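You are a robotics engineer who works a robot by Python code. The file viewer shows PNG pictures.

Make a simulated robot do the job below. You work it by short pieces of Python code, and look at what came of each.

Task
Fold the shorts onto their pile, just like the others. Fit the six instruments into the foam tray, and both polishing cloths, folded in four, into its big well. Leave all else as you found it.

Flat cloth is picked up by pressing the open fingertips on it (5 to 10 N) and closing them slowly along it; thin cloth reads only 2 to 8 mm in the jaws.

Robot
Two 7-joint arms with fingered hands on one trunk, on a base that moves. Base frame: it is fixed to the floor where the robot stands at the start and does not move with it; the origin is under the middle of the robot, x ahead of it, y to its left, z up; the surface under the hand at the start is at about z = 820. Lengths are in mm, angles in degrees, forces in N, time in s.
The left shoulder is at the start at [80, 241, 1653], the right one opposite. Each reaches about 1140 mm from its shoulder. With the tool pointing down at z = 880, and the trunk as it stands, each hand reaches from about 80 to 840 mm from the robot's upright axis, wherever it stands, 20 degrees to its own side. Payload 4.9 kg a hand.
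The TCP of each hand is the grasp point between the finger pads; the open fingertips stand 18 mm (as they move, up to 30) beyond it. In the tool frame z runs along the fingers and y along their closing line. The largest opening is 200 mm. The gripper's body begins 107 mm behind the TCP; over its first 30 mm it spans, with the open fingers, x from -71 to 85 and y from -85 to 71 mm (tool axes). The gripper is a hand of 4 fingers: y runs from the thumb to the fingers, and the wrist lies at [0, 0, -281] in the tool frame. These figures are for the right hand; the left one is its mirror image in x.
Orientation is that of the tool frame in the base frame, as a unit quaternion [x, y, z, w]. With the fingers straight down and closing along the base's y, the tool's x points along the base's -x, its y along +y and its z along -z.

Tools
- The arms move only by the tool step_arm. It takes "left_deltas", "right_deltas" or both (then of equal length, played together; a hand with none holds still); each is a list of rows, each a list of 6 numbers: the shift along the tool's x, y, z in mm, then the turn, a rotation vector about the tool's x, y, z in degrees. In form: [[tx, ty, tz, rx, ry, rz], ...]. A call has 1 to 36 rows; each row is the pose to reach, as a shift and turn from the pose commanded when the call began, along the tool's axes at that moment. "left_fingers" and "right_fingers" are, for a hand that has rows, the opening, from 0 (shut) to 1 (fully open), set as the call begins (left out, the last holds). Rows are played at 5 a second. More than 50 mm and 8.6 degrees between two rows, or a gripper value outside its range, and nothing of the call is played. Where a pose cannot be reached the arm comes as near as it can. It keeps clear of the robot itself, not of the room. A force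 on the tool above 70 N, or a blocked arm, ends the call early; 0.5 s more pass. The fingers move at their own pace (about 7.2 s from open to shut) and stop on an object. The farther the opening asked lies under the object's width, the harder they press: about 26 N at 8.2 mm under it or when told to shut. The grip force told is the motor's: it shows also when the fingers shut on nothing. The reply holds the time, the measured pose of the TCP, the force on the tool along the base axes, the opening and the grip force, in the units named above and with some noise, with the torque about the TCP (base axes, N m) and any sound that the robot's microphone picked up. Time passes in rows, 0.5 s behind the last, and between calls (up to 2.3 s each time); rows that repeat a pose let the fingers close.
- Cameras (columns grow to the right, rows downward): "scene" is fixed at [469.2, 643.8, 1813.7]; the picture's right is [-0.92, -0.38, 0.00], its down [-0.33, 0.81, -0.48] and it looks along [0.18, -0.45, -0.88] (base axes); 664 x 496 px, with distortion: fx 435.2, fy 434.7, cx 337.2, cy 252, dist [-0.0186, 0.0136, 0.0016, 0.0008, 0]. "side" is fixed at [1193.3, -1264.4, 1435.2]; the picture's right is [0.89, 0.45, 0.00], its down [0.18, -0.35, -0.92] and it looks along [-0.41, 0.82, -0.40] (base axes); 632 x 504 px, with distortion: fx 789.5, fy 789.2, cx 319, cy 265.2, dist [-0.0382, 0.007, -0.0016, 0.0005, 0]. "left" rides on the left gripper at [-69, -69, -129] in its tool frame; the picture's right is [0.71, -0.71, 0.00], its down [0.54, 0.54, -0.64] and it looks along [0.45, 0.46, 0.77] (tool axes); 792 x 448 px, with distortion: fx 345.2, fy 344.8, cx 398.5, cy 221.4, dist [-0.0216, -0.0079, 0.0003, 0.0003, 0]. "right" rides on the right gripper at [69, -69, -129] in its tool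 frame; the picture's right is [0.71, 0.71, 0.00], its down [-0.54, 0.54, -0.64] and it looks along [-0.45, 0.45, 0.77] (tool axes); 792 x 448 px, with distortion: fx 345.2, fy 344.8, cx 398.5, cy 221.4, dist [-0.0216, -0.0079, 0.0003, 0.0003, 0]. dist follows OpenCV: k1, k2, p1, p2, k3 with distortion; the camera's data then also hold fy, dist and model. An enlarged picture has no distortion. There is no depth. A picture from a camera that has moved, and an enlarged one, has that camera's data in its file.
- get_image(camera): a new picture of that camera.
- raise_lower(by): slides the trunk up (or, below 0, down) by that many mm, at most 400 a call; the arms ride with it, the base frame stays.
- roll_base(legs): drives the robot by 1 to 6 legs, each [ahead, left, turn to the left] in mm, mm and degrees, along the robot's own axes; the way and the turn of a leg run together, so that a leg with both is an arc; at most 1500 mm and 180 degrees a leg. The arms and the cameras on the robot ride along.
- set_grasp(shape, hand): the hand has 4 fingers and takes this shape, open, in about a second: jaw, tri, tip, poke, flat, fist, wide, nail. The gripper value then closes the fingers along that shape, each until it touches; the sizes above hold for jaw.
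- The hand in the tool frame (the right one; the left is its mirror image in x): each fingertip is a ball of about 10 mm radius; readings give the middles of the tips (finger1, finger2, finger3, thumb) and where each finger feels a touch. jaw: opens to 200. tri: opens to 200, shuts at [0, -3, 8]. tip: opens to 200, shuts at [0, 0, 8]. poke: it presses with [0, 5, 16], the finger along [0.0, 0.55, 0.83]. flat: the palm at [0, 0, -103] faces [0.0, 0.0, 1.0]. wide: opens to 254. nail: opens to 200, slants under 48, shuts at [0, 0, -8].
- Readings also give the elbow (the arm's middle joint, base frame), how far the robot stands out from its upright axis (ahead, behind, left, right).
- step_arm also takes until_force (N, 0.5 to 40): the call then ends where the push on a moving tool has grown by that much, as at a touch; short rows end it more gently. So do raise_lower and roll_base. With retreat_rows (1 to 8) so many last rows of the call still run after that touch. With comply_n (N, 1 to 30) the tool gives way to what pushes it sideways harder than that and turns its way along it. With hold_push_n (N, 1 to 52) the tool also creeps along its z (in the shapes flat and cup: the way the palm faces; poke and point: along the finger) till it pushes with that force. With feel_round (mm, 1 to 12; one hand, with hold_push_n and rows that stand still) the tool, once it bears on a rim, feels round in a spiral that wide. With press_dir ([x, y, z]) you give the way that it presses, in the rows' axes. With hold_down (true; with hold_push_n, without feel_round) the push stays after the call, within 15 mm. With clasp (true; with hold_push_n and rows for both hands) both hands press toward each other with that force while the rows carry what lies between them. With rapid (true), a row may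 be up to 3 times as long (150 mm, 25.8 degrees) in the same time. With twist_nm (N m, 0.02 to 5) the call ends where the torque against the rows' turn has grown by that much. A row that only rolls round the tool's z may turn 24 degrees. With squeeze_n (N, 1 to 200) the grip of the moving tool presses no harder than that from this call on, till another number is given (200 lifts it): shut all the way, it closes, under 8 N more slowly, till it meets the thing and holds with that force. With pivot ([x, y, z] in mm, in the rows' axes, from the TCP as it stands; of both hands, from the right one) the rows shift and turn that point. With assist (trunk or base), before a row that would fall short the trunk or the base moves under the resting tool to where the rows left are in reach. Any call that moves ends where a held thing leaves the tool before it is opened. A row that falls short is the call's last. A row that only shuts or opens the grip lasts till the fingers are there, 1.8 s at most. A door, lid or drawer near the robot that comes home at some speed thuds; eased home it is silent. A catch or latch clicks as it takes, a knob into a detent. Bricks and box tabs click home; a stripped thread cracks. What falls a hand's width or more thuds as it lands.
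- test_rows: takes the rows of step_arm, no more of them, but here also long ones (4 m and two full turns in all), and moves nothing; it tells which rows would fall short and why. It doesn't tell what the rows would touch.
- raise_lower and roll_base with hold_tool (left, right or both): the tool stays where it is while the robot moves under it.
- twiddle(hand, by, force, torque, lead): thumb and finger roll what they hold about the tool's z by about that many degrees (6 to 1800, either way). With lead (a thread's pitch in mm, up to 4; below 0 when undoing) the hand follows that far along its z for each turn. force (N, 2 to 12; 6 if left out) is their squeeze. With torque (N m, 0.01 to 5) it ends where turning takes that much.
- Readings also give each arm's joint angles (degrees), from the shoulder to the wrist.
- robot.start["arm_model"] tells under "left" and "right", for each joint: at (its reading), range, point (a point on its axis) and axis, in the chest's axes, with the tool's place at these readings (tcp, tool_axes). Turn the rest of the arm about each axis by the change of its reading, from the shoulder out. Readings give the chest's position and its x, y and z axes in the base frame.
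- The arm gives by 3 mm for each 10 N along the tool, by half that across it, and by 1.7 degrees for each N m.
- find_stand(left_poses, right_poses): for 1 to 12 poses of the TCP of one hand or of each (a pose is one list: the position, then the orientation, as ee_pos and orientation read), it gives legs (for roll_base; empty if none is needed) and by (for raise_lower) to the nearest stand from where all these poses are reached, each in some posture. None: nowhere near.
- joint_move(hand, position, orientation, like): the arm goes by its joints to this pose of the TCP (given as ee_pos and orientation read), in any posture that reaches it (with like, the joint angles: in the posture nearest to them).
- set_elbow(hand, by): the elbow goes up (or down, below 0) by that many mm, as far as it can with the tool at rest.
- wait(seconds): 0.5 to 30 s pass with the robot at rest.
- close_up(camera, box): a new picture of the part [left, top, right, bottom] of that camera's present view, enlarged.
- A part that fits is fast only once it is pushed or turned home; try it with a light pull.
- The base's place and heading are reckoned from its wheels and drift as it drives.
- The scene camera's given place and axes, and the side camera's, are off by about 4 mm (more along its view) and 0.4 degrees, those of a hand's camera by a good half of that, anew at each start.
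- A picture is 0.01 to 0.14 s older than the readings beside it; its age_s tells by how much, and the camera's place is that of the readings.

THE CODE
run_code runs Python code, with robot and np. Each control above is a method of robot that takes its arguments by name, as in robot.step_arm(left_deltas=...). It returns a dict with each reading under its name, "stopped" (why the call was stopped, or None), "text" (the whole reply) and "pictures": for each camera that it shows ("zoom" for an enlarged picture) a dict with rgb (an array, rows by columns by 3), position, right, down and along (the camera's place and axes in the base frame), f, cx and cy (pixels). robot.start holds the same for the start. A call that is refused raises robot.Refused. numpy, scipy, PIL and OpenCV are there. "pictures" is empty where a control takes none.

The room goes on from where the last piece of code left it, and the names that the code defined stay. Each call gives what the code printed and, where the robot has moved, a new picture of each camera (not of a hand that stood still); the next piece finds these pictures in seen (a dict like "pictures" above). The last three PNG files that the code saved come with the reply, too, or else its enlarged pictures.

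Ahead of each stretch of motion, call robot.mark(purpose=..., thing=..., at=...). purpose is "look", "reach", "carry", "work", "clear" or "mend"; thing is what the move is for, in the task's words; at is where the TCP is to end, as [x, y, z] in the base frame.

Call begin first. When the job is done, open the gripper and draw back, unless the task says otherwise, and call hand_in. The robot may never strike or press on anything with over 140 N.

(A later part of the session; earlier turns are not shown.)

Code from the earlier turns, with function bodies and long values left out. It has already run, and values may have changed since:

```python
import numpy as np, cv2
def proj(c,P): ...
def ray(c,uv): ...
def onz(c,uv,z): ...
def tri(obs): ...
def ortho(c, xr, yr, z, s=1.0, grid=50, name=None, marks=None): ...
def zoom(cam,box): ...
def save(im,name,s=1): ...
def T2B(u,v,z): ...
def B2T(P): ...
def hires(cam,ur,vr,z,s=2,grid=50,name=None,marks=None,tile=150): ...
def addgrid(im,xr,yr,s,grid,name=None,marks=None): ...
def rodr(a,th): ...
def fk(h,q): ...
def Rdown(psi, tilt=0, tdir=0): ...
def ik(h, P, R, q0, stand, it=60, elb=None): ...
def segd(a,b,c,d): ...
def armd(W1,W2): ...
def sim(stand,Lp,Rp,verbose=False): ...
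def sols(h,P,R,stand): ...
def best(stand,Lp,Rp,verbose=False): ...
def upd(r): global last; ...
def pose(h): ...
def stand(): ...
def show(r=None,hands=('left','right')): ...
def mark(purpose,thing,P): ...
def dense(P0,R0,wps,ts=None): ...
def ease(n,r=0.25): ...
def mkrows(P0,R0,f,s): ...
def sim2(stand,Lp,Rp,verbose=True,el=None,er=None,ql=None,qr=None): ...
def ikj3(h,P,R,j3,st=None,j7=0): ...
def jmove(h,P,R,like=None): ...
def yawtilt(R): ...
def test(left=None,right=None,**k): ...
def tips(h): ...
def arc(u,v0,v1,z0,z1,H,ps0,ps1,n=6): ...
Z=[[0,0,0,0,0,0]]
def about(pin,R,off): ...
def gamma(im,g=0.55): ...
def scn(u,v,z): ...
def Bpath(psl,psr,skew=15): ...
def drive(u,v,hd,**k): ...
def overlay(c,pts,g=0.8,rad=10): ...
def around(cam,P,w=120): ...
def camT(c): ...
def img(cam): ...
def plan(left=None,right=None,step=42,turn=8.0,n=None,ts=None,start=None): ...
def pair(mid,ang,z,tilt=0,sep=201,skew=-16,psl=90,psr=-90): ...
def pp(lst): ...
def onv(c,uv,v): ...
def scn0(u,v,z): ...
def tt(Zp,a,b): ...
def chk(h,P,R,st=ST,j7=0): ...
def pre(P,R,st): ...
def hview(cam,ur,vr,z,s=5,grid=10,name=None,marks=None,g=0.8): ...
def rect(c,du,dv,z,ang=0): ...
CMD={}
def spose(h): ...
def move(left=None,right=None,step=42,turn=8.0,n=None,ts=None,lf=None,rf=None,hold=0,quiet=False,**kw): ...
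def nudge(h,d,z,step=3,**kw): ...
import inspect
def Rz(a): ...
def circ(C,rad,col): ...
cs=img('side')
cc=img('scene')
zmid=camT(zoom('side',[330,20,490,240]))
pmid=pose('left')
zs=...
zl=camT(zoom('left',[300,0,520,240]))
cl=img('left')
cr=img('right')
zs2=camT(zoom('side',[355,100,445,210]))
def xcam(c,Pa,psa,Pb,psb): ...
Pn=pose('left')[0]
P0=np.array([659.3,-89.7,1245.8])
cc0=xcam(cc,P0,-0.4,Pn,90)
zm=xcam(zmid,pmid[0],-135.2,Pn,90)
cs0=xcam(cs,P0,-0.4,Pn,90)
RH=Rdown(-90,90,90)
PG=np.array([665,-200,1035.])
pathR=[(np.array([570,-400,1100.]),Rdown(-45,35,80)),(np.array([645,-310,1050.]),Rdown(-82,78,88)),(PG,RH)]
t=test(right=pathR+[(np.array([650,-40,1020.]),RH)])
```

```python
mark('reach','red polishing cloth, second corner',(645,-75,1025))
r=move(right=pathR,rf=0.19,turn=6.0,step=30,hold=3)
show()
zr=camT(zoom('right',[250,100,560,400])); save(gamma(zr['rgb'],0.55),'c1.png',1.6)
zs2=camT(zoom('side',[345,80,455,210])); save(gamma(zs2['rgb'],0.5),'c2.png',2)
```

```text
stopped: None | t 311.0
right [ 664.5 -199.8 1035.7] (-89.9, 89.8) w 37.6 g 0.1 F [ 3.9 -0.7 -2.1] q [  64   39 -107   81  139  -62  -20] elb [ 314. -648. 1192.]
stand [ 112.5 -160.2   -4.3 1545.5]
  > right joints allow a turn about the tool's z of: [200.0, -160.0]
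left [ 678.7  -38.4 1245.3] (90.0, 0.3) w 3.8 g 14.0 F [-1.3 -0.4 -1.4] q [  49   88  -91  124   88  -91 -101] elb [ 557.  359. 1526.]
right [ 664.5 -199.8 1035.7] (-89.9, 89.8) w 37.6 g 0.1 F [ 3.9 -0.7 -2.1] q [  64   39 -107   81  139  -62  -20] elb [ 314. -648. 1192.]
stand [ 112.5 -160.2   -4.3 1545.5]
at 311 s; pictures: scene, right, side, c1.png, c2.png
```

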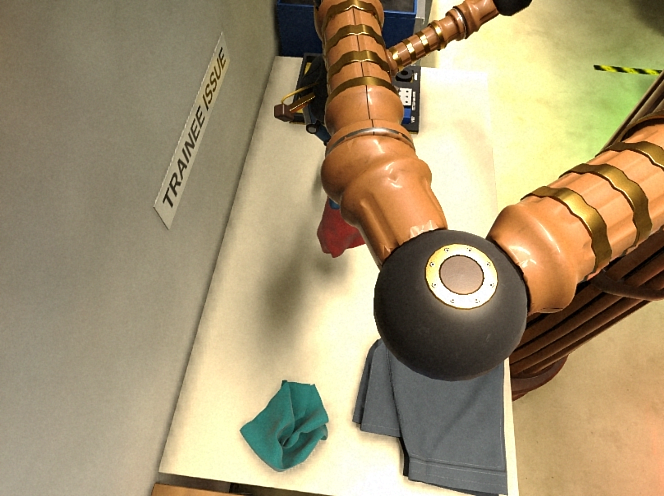

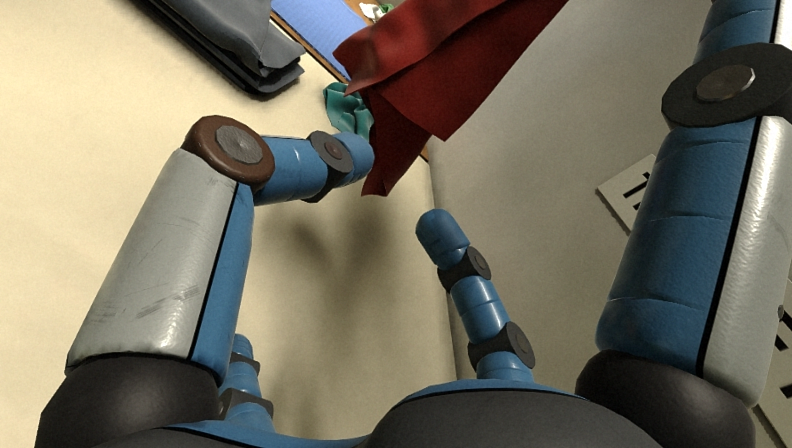

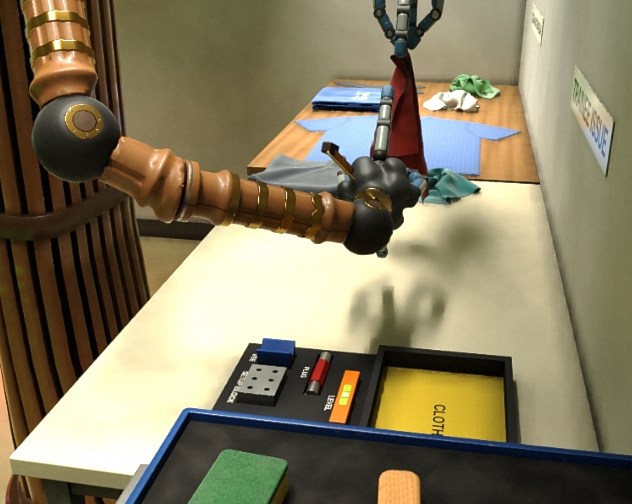

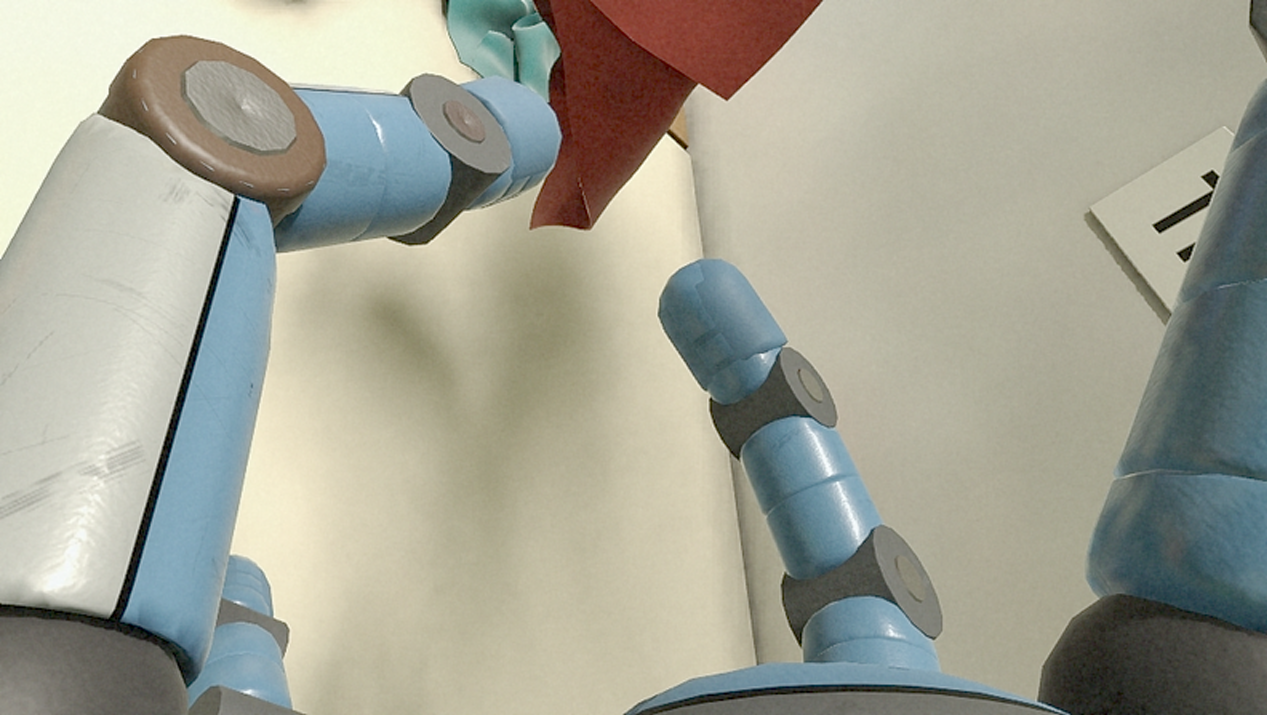

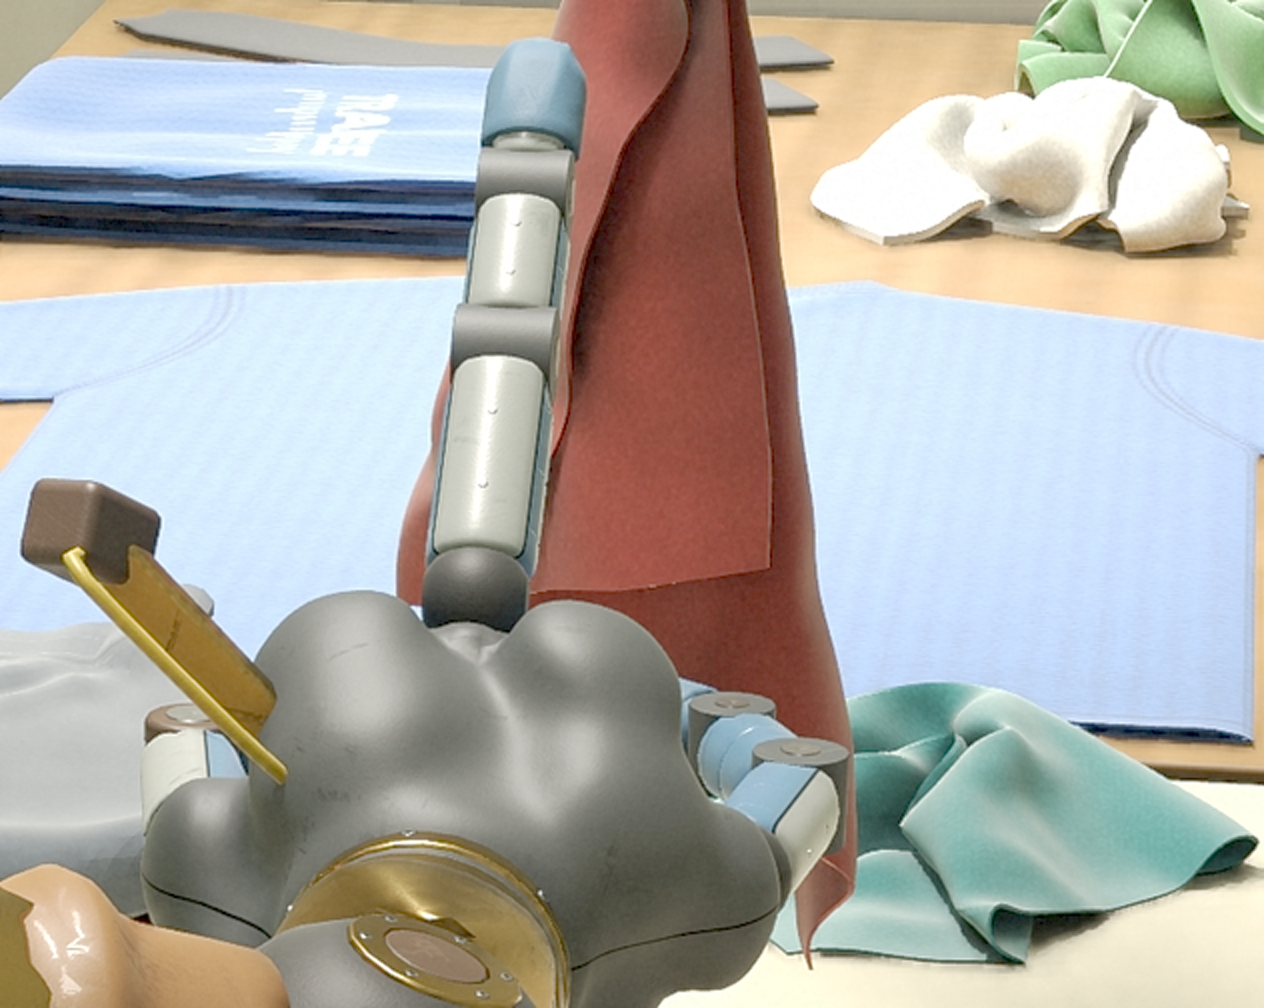

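```python
zr2=camT(zoom('right',[300,0,520,160])); save(gamma(zr2['rgb'],0.5),'c1.png',1.6)
cr=img('right'); cl=img('left')
print('B',tri([(zs2,(769/2,568/2)),(zr,(727/1.6,99/1.6))]),tri([(cl,(453.5,78)),(zr,(727/1.6,99/1.6))]))
print('C',tri([(zs,(491/2,672/2)),(cr,(345,96))]))
print('D',tri([(zs2,(811/2,968/2)),(zr,(529/1.6,229/1.6))]))
save(gamma(cl['rgb'],0.6),'c2.png',1.3)
```

```text
B (array([ 714.9726926 ,  -70.43727018, 1039.37460938]), [0.3, 0.3]) (array([ 709.72795611,  -79.72563952, 1041.56226671]), [0.9, 0.9])
C (array([638.36421324, -37.44785496, 998.92415623]), [1.1, 1.1])
D (array([726.99572131, -13.75983205, 915.4131617 ]), [2.0, 2.0])
at 311 s; pictures: c1.png, c2.png
```

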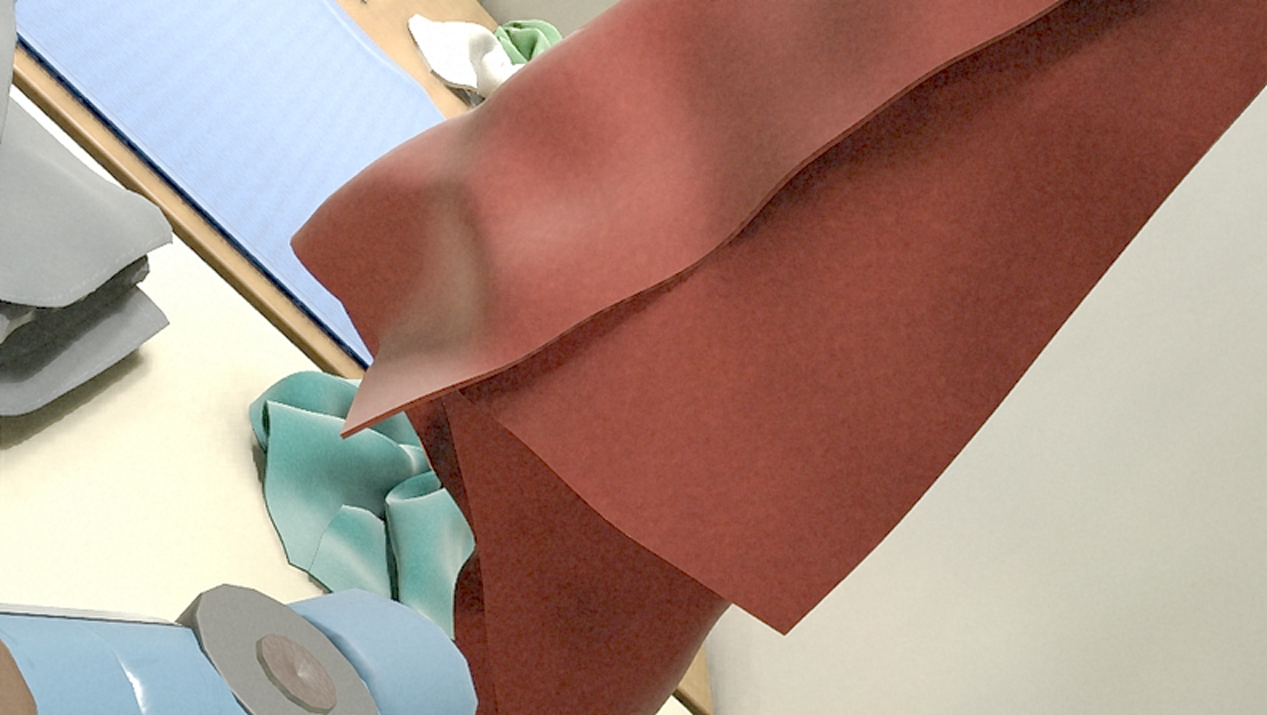

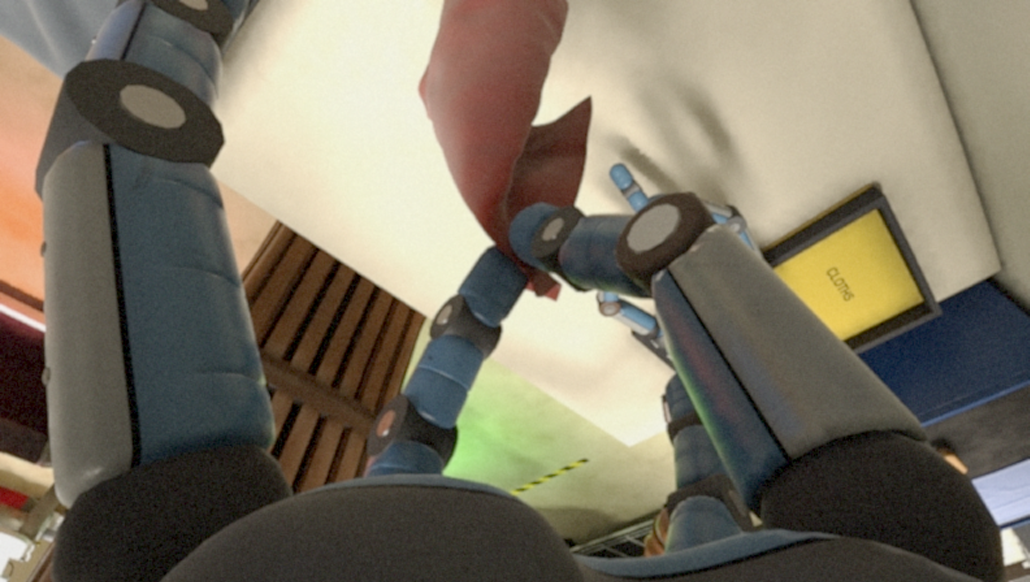

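```python
zr_old=zr2
r=move(right=[(np.array([642,-130,1018.]),RH),(np.array([640,-88,1015.]),RH)],step=25,hold=1)
show(hands=('right',))
zr3=camT(zoom('right',[300,20,520,260])); save(gamma(zr3['rgb'],0.5),'c1.png',1.6)
zc=camT(around('scene',(640,-50,1010),w=100)); save(gamma(zc['rgb'],0.6),'c2.png',1.2)
print(tips('right'))
```

```text
stopped: None | t 313.0
right [ 639.   -87.2 1016. ] (-89.9, 89.8) w 37.6 g 0.1 F [ 4.4  0.5 -1.2] q [  57   33 -108   83  135  -52  -20] elb [ 321. -596. 1165.]
stand [ 112.5 -160.2   -4.3 1545.4]
  > right joints allow a turn about the tool's z of: [210.0, -160.0]
right [ 639.   -87.2 1016. ] (-89.9, 89.8) w 37.6 g 0.1 F [ 4.4  0.5 -1.2] q [  57   33 -108   83  135  -52  -20] elb [ 321. -596. 1165.]
stand [ 112.5 -160.2   -4.3 1545.4]
[[ 639.31782162 -100.14147823 1160.65220665]
 [ 666.7008035   -79.16832901 1015.75279563]
 [ 638.65622442 -101.09689935  869.25402639]
 [ 610.40226572  -80.06467709 1015.7875019 ]]
at 313 s; pictures: scene, right, side, c1.png, c2.png
```

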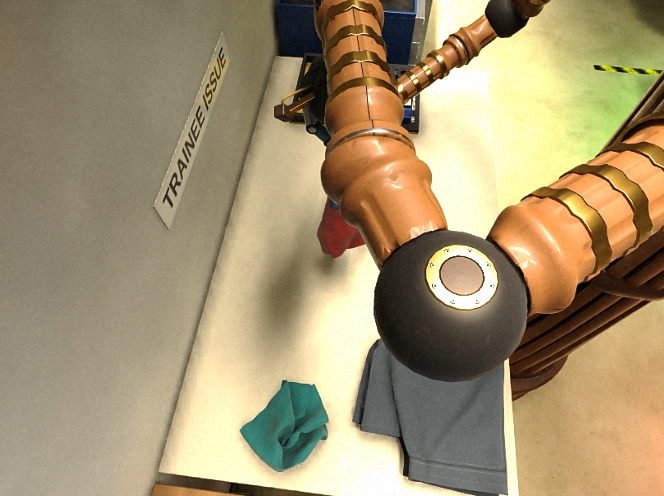

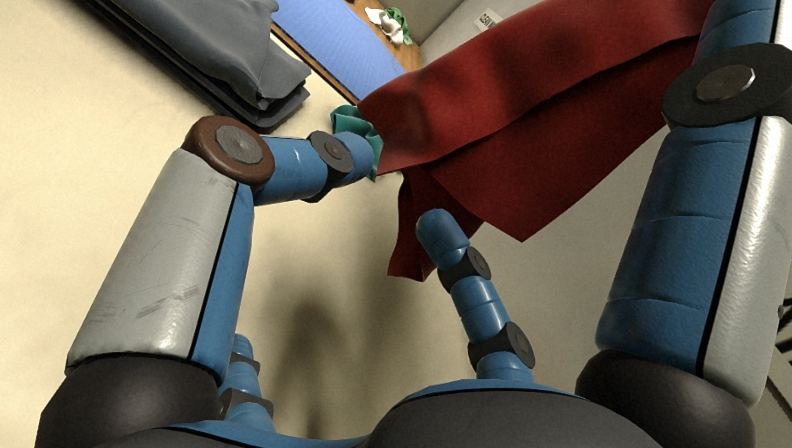

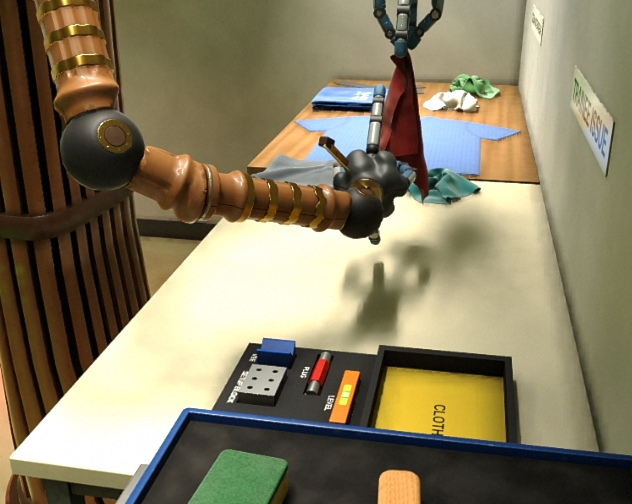

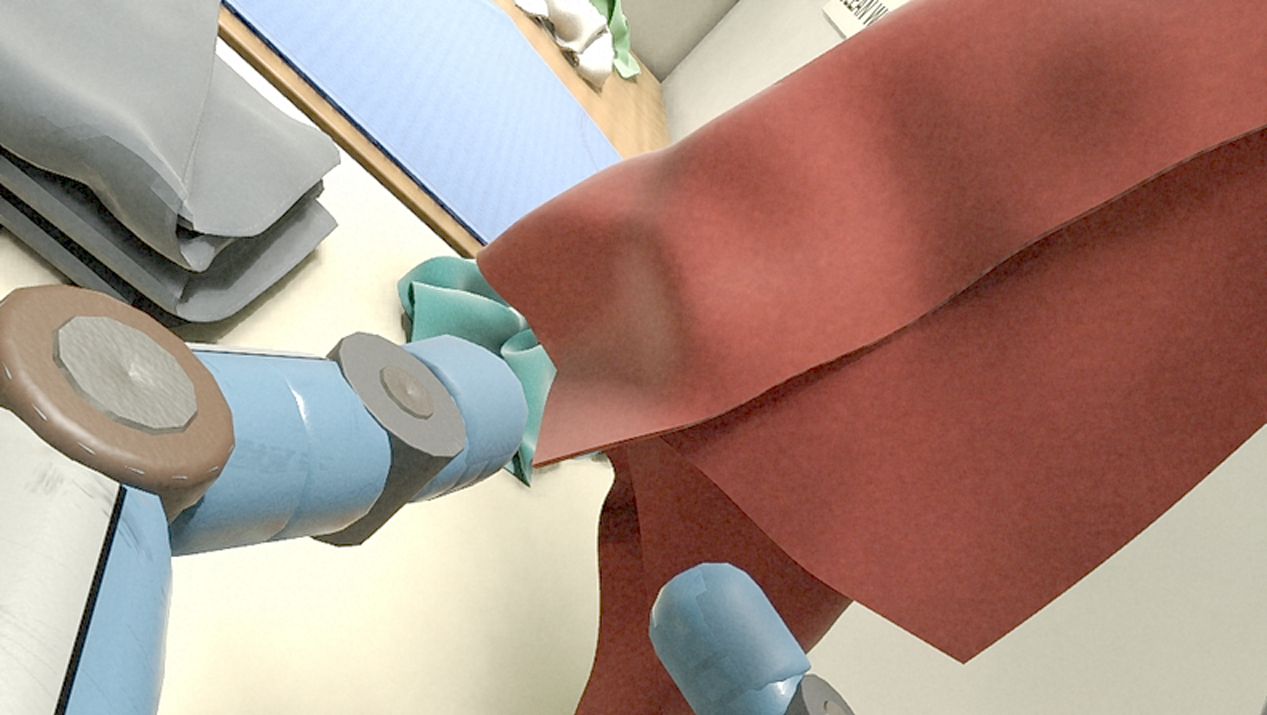

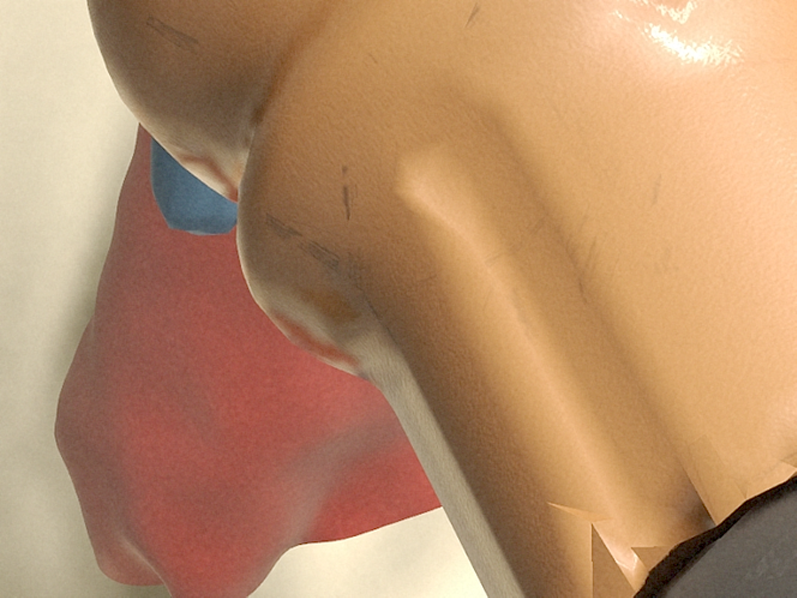

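```python
k=1.6
print('C',tri([(zr_old,(342/k,436/k)),(zr3,(534/k,467/k))]))
print('C+side',tri([(zr_old,(342/k,436/k)),(zr3,(534/k,467/k)),(zs,(491/2,672/2))]))
print('B',tri([(zr_old,(787/k,634/k)),(zr3,(965/k,662/k))]),tri([(cl,(453.5,78)),(zr3,(965/k,662/k))]))
print('kink CD',tri([(zr_old,(374/k,360/k)),(zr3,(556/k,368/k))]))
print('fold',tri([(zr_old,(291/k,243/k)),(zr3,(477/k,258/k))]))
print('edge',tri([(zr_old,(522/k,358/k)),(zr3,(722/k,414/k))]),tri([(zr_old,(724/k,243/k)),(zr3,(935/k,311/k))]))
print('B edge',tri([(zr_old,(606/k,522/k)),(zr3,(790/k,560/k))]))
```

```text
C (array([ 635.75746911,  -52.0322059 , 1002.21357792]), [0.2, 0.2])
C+side (array([ 638.14088643,  -45.17238445, 1000.26424461]), [1.7, 1.2, 2.4])
B (array([ 712.32371719,  -77.52513684, 1040.99986724]), [0.1, 0.1]) (array([ 709.32014838,  -79.6670105 , 1041.83903742]), [0.6, 0.6])
kink CD (array([ 635.62403163,  -17.59465911, 1006.09959932]), [0.5, 0.5])
fold (array([ 611.22342312,   -0.00774739, 1006.07755949]), [0.4, 0.4])
edge (array([ 647.72885693,  -61.48805796, 1038.11127151]), [0.1, 0.1]) (array([ 659.20133409,  -58.68631268, 1074.46678293]), [0.1, 0.1])
B edge (array([ 676.87397031,  -67.7191611 , 1029.30916673]), [0.2, 0.2])
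at 313 s; pictures: none, as the robot has not moved
```

```python
p=pose('right')[0]; off=p-CMD['right'][0]
tg=np.array([638.5,-48.5,1015.3])-off
r=move(right=[(tg,RH)],step=10,rf=0.12,hold=1)
zr4=camT(zoom('right',[300,60,520,300])); save(gamma(zr4['rgb'],0.5),'c1.png',1.3)
r=upd(robot.step_arm(right_deltas=Z*7,right_fingers=0,squeeze_n=18))
show(hands=('right',)); print(r['right_fingertips'],r.get('right_touch'))
zr5=camT(zoom('right',[300,60,520,300])); save(gamma(zr5['rgb'],0.5),'c2.png',1.3)
```

```text
stopped: None | t 315.3
right [ 638.6  -49.1 1015.3] (-90.0, 89.8) w 24.3 g 0.0 F [ 4.7  1.1 -2.2] q [  52   32 -106   82  135  -50  -20] elb [ 331. -576. 1159.]
stand [ 112.5 -160.2   -4.3 1545. ]
  > right joints allow a turn about the tool's z of: [210.0, -160.0]
right [ 638.9  -49.  1015.5] (-90.1, 90.2) w 0.0 g 17.2 F [ 3.5  1.3 -2.3] q [  53   32 -105   82  135  -50  -20] elb [ 330. -574. 1158.]
stand [ 112.5 -160.2   -4.3 1545. ]
[[115.1, 0.4, 6.4], [-3.2, 6.9, 12.0], [-122.8, -0.2, 3.7], [-0.3, -6.7, 8.8]] None
at 318 s; pictures: scene, right, side, c1.png, c2.png
```

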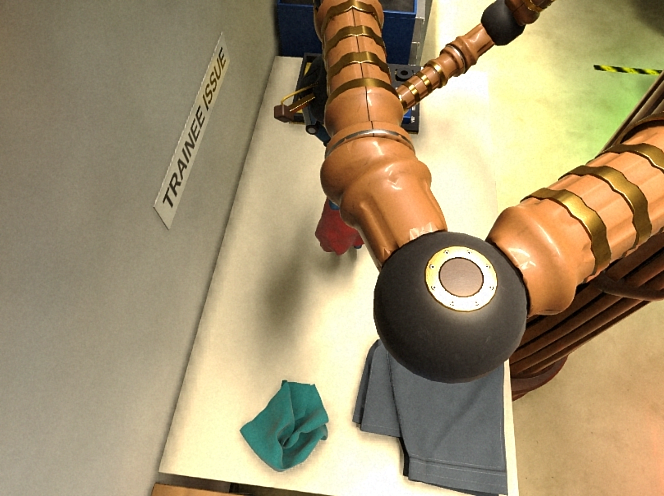

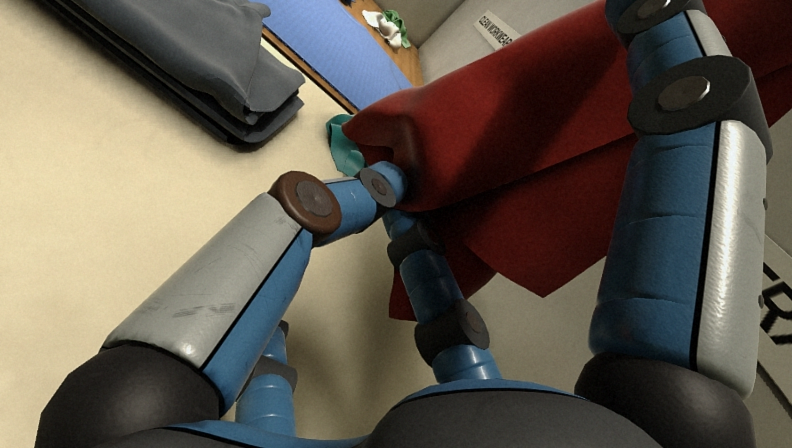

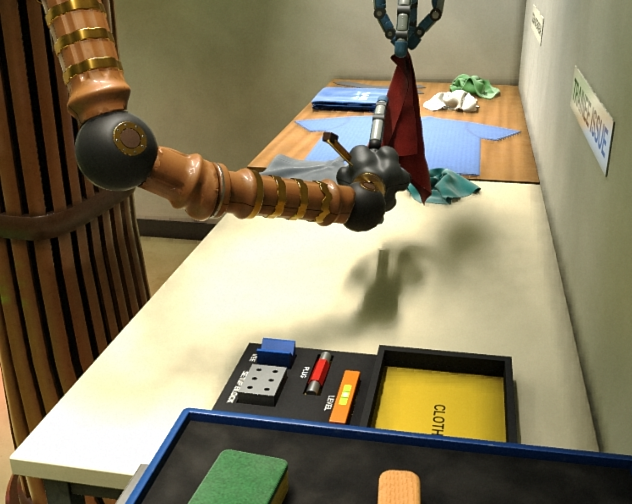

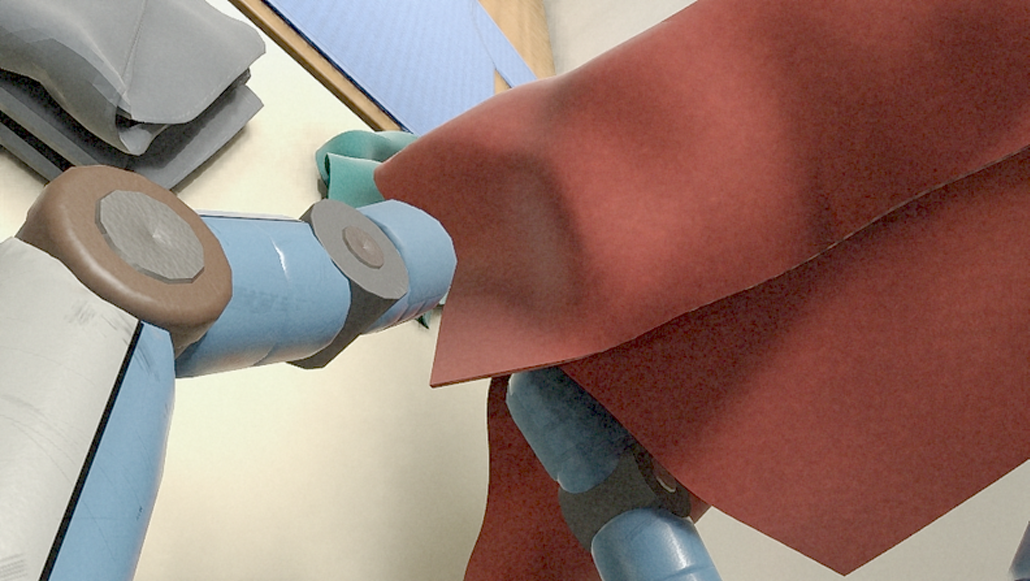

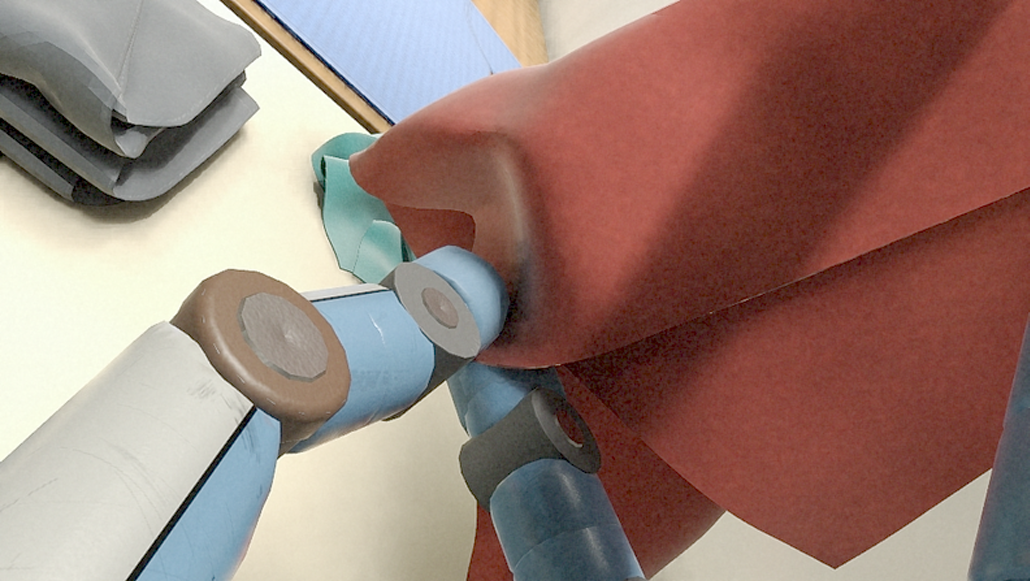

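```python
def ballp(h):
    p,R=pose(h); return p+R[:,2]*8
A0,C0=ballp('left'),ballp('right'); M0=(A0+C0)/2; M1=np.array([560,-160,1112.])
print(np.linalg.norm(A0-C0))
Lp,Rp=[],[]
for th in (15,30,45,60,75,90):
    t=np.radians(th); s=min(1,th/30); f=th/90
    du=-0.177*np.cos(t)
    d=np.array([du,-np.sin(t)*np.sqrt(1-du*du),-np.cos(t)*np.sqrt(1-du*du)])
    sep=214 if th<90 else 216
    M=M0+(M1-M0)*f
    RLh=Rdown(90+16*min(1,th/60)); RRh=Rdown(-90+16*s,90-th,90+16*s)
    Lp.append((M-d*sep/2-RLh[:,2]*8,RLh)); Rp.append((M+d*sep/2-RRh[:,2]*8,RRh))
for a,b in zip(Lp,Rp): print(np.round(a[0]),np.round(b[0]))
t=test(left=Lp,right=Rp,turn=5); print(t['text'])
mark('work','red polishing cloth, spread',Rp[-1][0])
if 'short' not in t['text']:
    r=move(left=Lp,right=Rp,turn=4.5,step=25,hold=2)
    show()
    z=around('side',(560,-160,1000),w=230); save(gamma(z['rgb'],0.6),'c1.png',1.6)
    z=around('scene',(560,-160,1000),w=250); save(gamma(z['rgb'],0.6),'c2.png',1.4)
```

```text
225.19956452080157
[ 661.  -32. 1234.] [ 625.  -94. 1024.]
[ 642.  -27. 1221.] [ 612. -139. 1034.]
[ 623.  -25. 1202.] [ 598. -180. 1050.]
[ 602.  -27. 1178.] [ 585. -216. 1070.]
[ 581.  -37. 1150.] [ 572. -245. 1094.]
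[ 560.  -52. 1120.] [ 560. -268. 1120.]
23 rows; every row is in reach
every row is in reach
left fingertips at the last pose, as now bent (base frame): [[492.0, 202.0, 1114.0], [546.0, 96.0, 1113.0], [614.0, 5.0, 1114.0], [561.0, 108.0, 1113.0]]
right fingertips at the last pose, as now bent (base frame): [[551.0, -6.0, 1114.0], [620.0, -103.0, 1108.0], [678.0, -208.0, 1116.0], [606.0, -107.0, 1111.0]]
stopped: None | t 326.7
left [ 558.4  -50.4 1120.5] (105.8, 0.3) w 3.8 g 14.9 F [-1.6 -0.1  1.6] q [  51   77 -108  137   68  -88  -71] elb [ 536.  362. 1434.]
right [ 559.8 -268.2 1120.7] (-73.9, 0.3) w 0.0 g 18.0 F [ 0.5  0.4 -0.8] q [  27  106 -123  132   80  -55   82] elb [ 565. -606. 1645.]
stand [ 112.5 -160.2   -4.3 1545.6]
  > left joints allow a turn about the tool's z of: [110.0, -250.0]
  > right joints allow a turn about the tool's z of: [90.0, -260.0]
left [ 558.4  -50.4 1120.5] (105.8, 0.3) w 3.8 g 14.9 F [-1.6 -0.1  1.6] q [  51   77 -108  137   68  -88  -71] elb [ 536.  362. 1434.]
right [ 559.8 -268.2 1120.7] (-73.9, 0.3) w 0.0 g 18.0 F [ 0.5  0.4 -0.8] q [  27  106 -123  132   80  -55   82] elb [ 565. -606. 1645.]
stand [ 112.5 -160.2   -4.3 1545.6]
at 327 s; pictures: scene, right, left, side, c1.png, c2.png
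```

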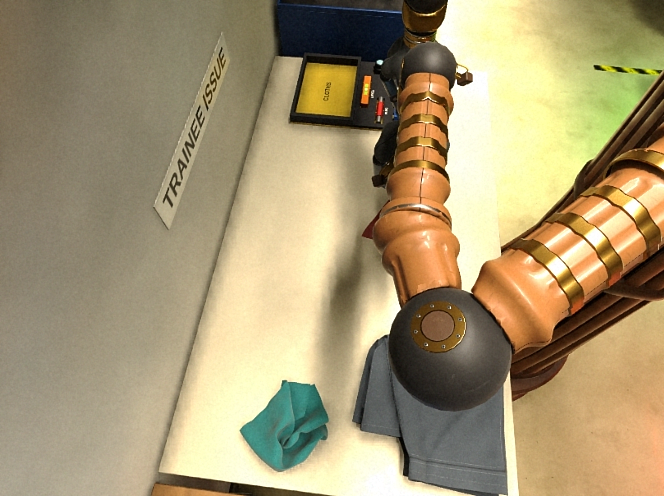

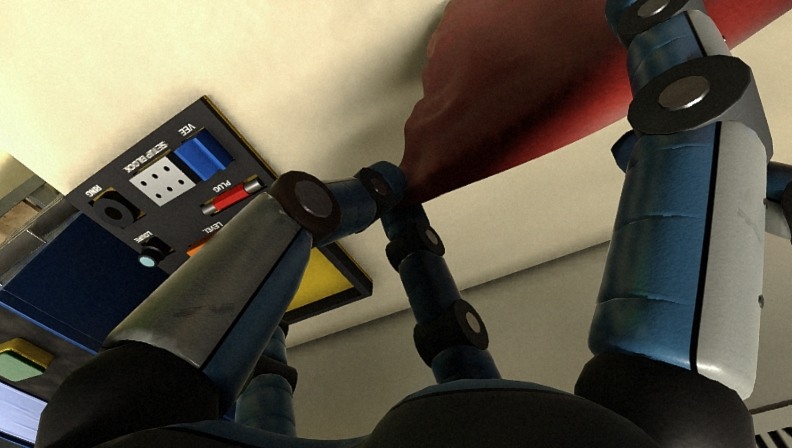

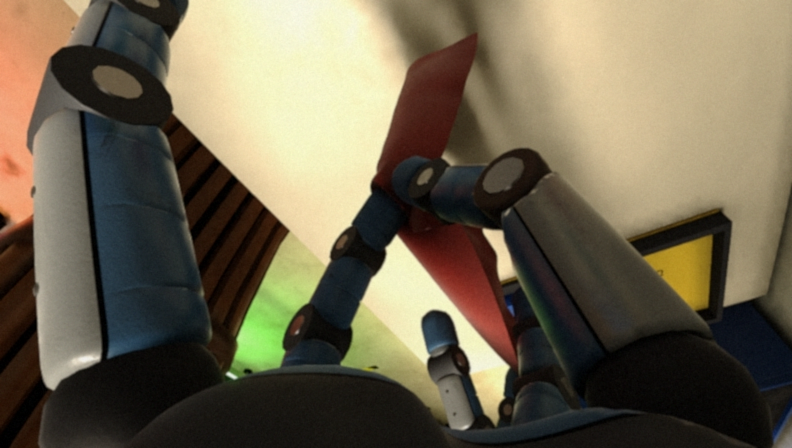

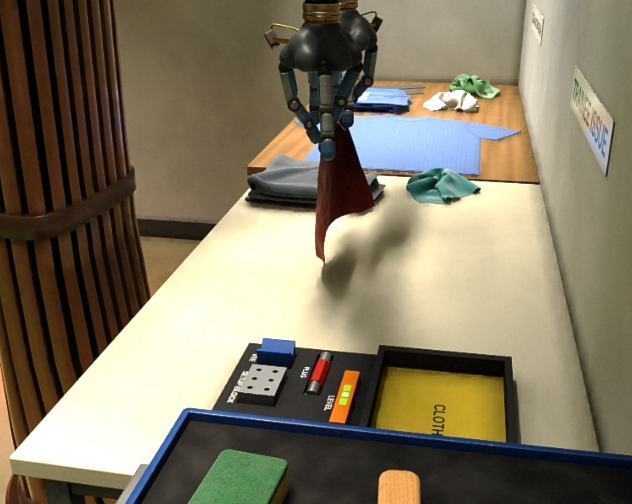

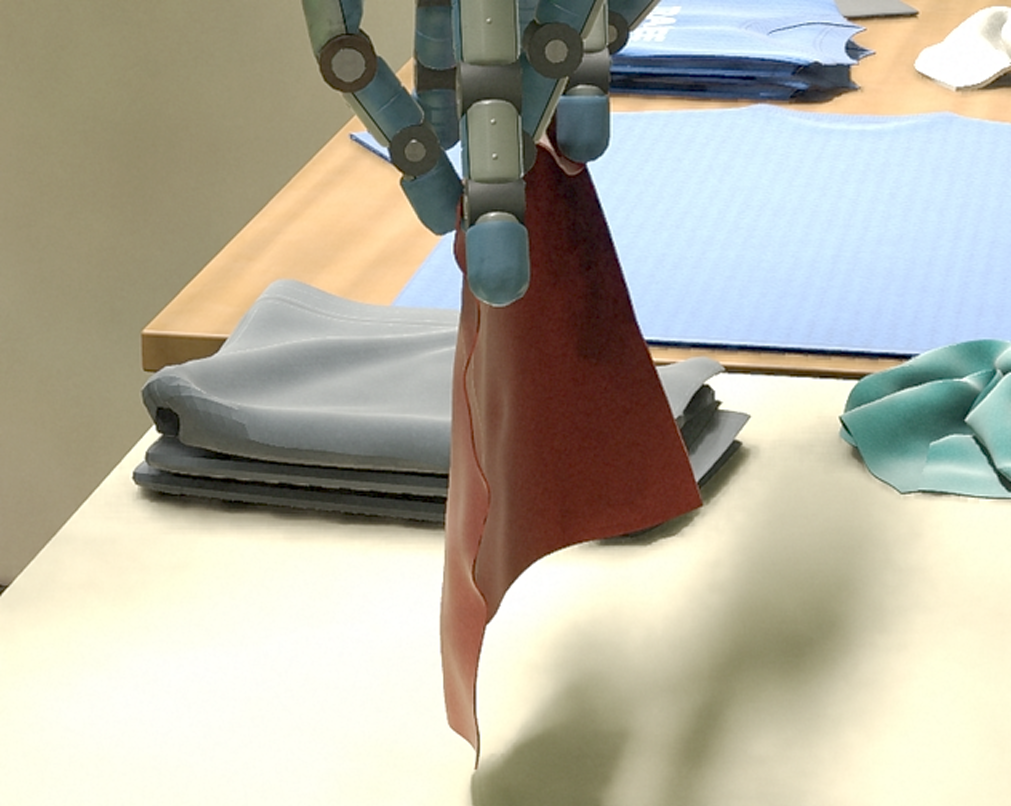

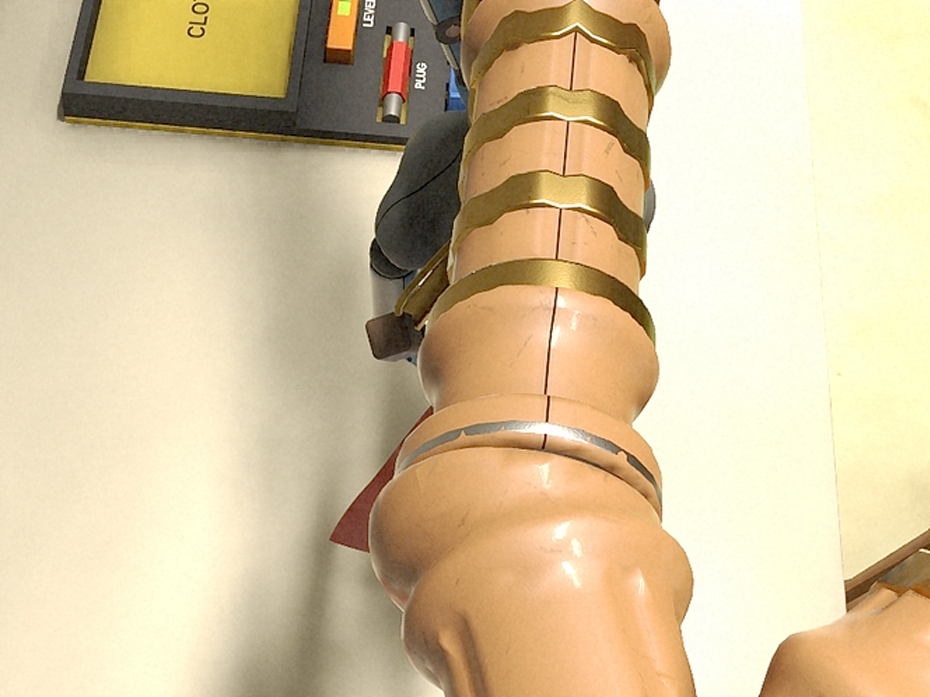

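```python
cs=img('side'); cl=img('left'); cr=img('right'); cc=img('scene')
print('B',tri([(cs,(374,206)),(cl,(477,33))]),tri([(cc,(362,236)),(cl,(477,33))]))
print('D',[np.round(onv(cs,(323,265),v)) for v in (-290,-270,-250)],tri([(cs,(323,265)),(cr,(447,0))]))
z=zoom('left',[330,120,540,330]); save(gamma(z['rgb'],0.5),'c1.png',1.5)
z=zoom('right',[330,100,540,300]); save(gamma(z['rgb'],0.5),'c2.png',1.3)
z=zoom('side',[295,90,375,170]); save(gamma(z['rgb'],0.5),'c3.png',1.6)
```

```text
B (array([631.8040702 , -54.21939339, 922.15787514]), [0.2, 0.2]) (array([631.35662651, -52.10494528, 930.38114707]), [0.4, 0.4])
D [array([ 571., -290.,  888.]), array([ 567., -270.,  879.]), array([ 564., -250.,  871.])] (array([ 547.55193262, -200.84356524,  847.08732255]), [7.3, 7.3])
at 331 s; pictures: c1.png, c2.png, c3.png
```

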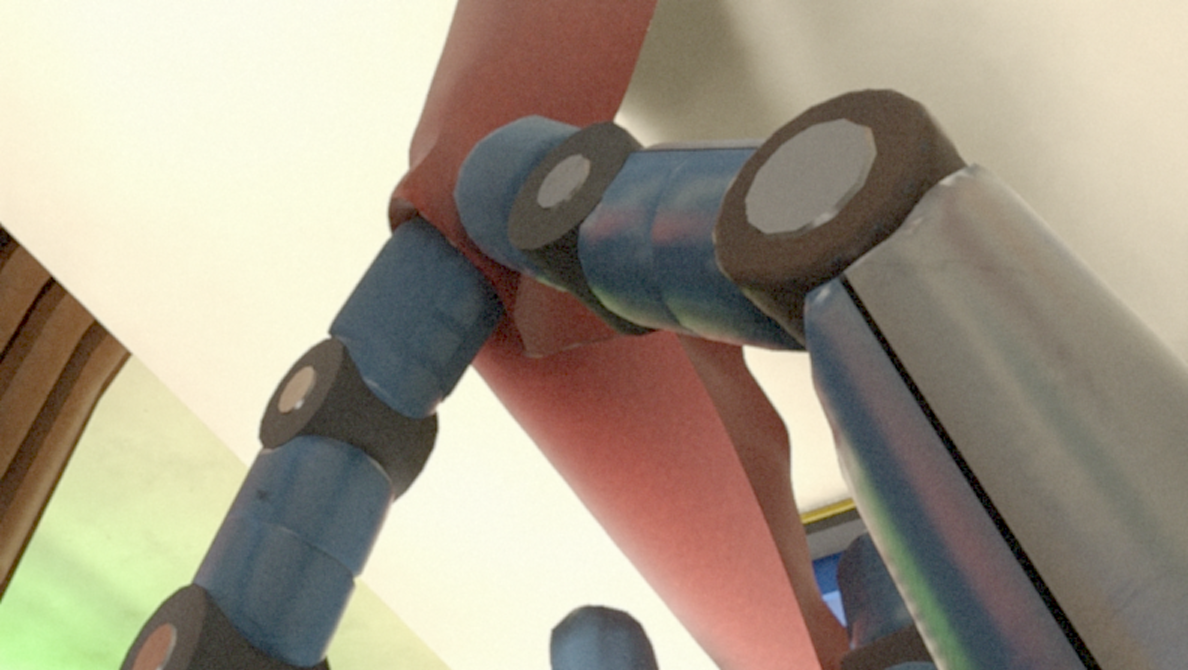

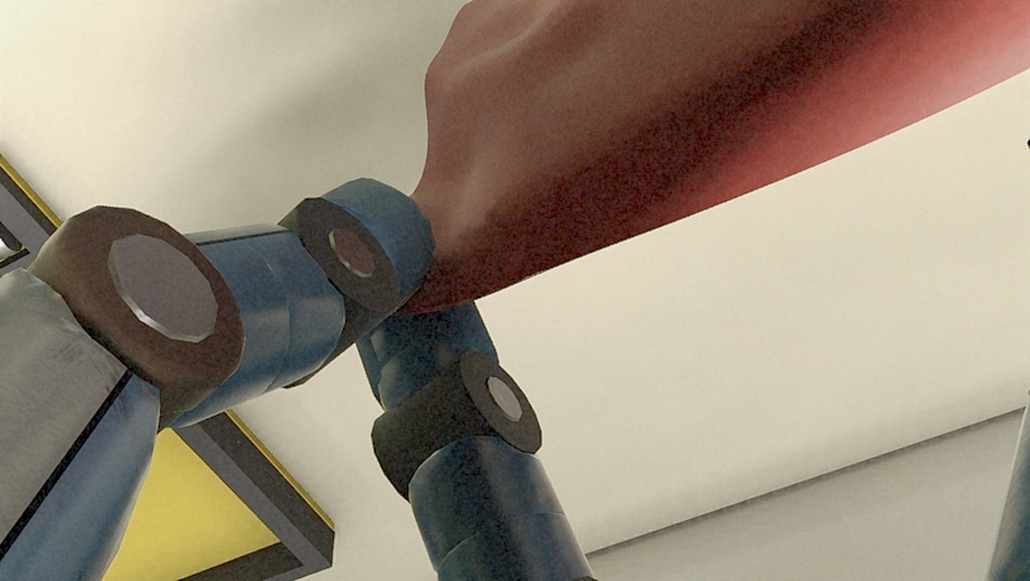

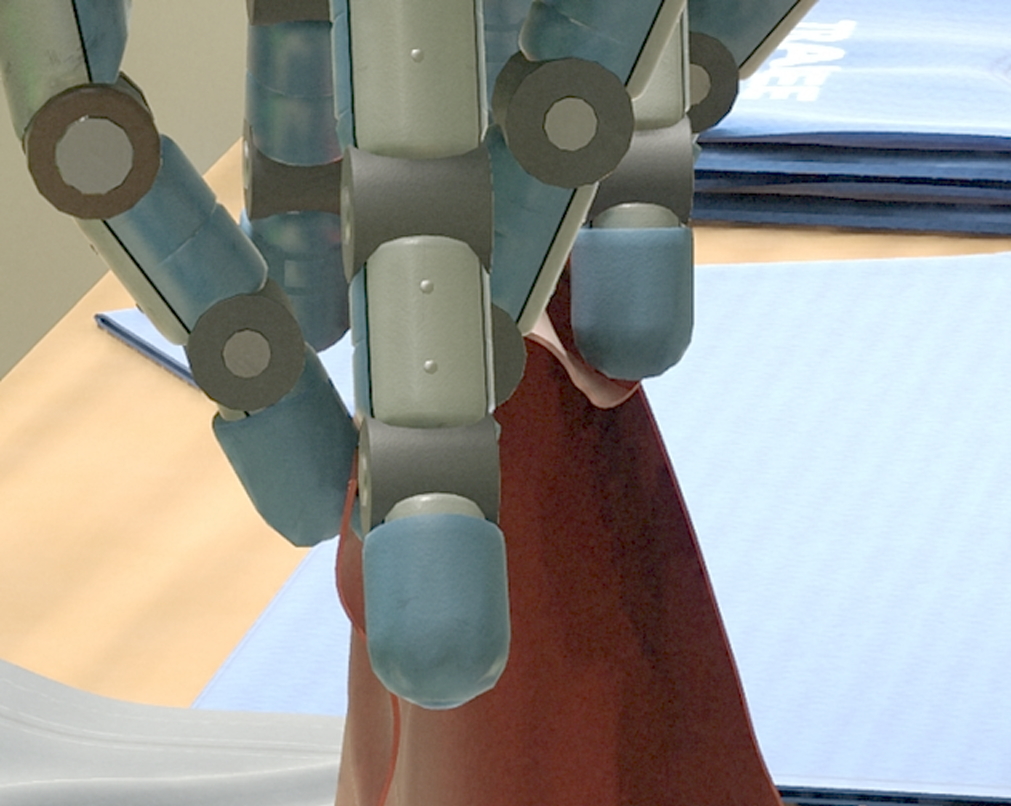

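```python
mark('work','red polishing cloth, lay flat',(450,-50,845))
Lp=[(np.array([700,-50,1098.]),Rdown(168))]
Rp=[(np.array([700,-270,1098.]),Rdown(-74))]
t=test(left=Lp,right=Rp,turn=6); print(t['text'][:150])
r=move(left=Lp,right=Rp,turn=6,step=20,hold=2)
show()
cs=img('side'); cl=img('left'); cc=img('scene')
z=around('side',(700,-160,980),w=200); save(gamma(z['rgb'],0.6),'c1.png',1.5)
z=around('scene',(700,-160,980),w=220); save(gamma(z['rgb'],0.6),'c2.png',1.4)
```

```text
13 rows; every row is in reach
every row is in reach
left fingertips at the last pose, as now bent (base frame): [[571.0, 137.0, 1092.0], [690.0, 135.0, 1092.0], [802.0, 152.0, 1093
stopped: None | t 333.7
left [ 698.4  -48.5 1098.7] (167.6, 0.2) w 3.8 g 14.2 F [-1.5 -0.4 -0.9] q [ 49  70 -98 117  68 -92 -29] elb [ 536.  336. 1382.]
right [ 698.9 -270.5 1099. ] (-73.9, 0.3) w 0.0 g 17.5 F [-0.7  0.6 -0.2] q [  25  102 -122  110   91  -55   61] elb [ 576. -595. 1615.]
stand [ 112.5 -160.2   -4.3 1544.5]
  > left joints allow a turn about the tool's z of: [150.0, -210.0]
  > right joints allow a turn about the tool's z of: [120.0, -230.0]
left [ 698.4  -48.5 1098.7] (167.6, 0.2) w 3.8 g 14.2 F [-1.5 -0.4 -0.9] q [ 49  70 -98 117  68 -92 -29] elb [ 536.  336. 1382.]
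right [ 698.9 -270.5 1099. ] (-73.9, 0.3) w 0.0 g 17.5 F [-0.7  0.6 -0.2] q [  25  102 -122  110   91  -55   61] elb [ 576. -595. 1615.]
stand [ 112.5 -160.2   -4.3 1544.5]
at 334 s; pictures: scene, right, left, side, c1.png, c2.png
```

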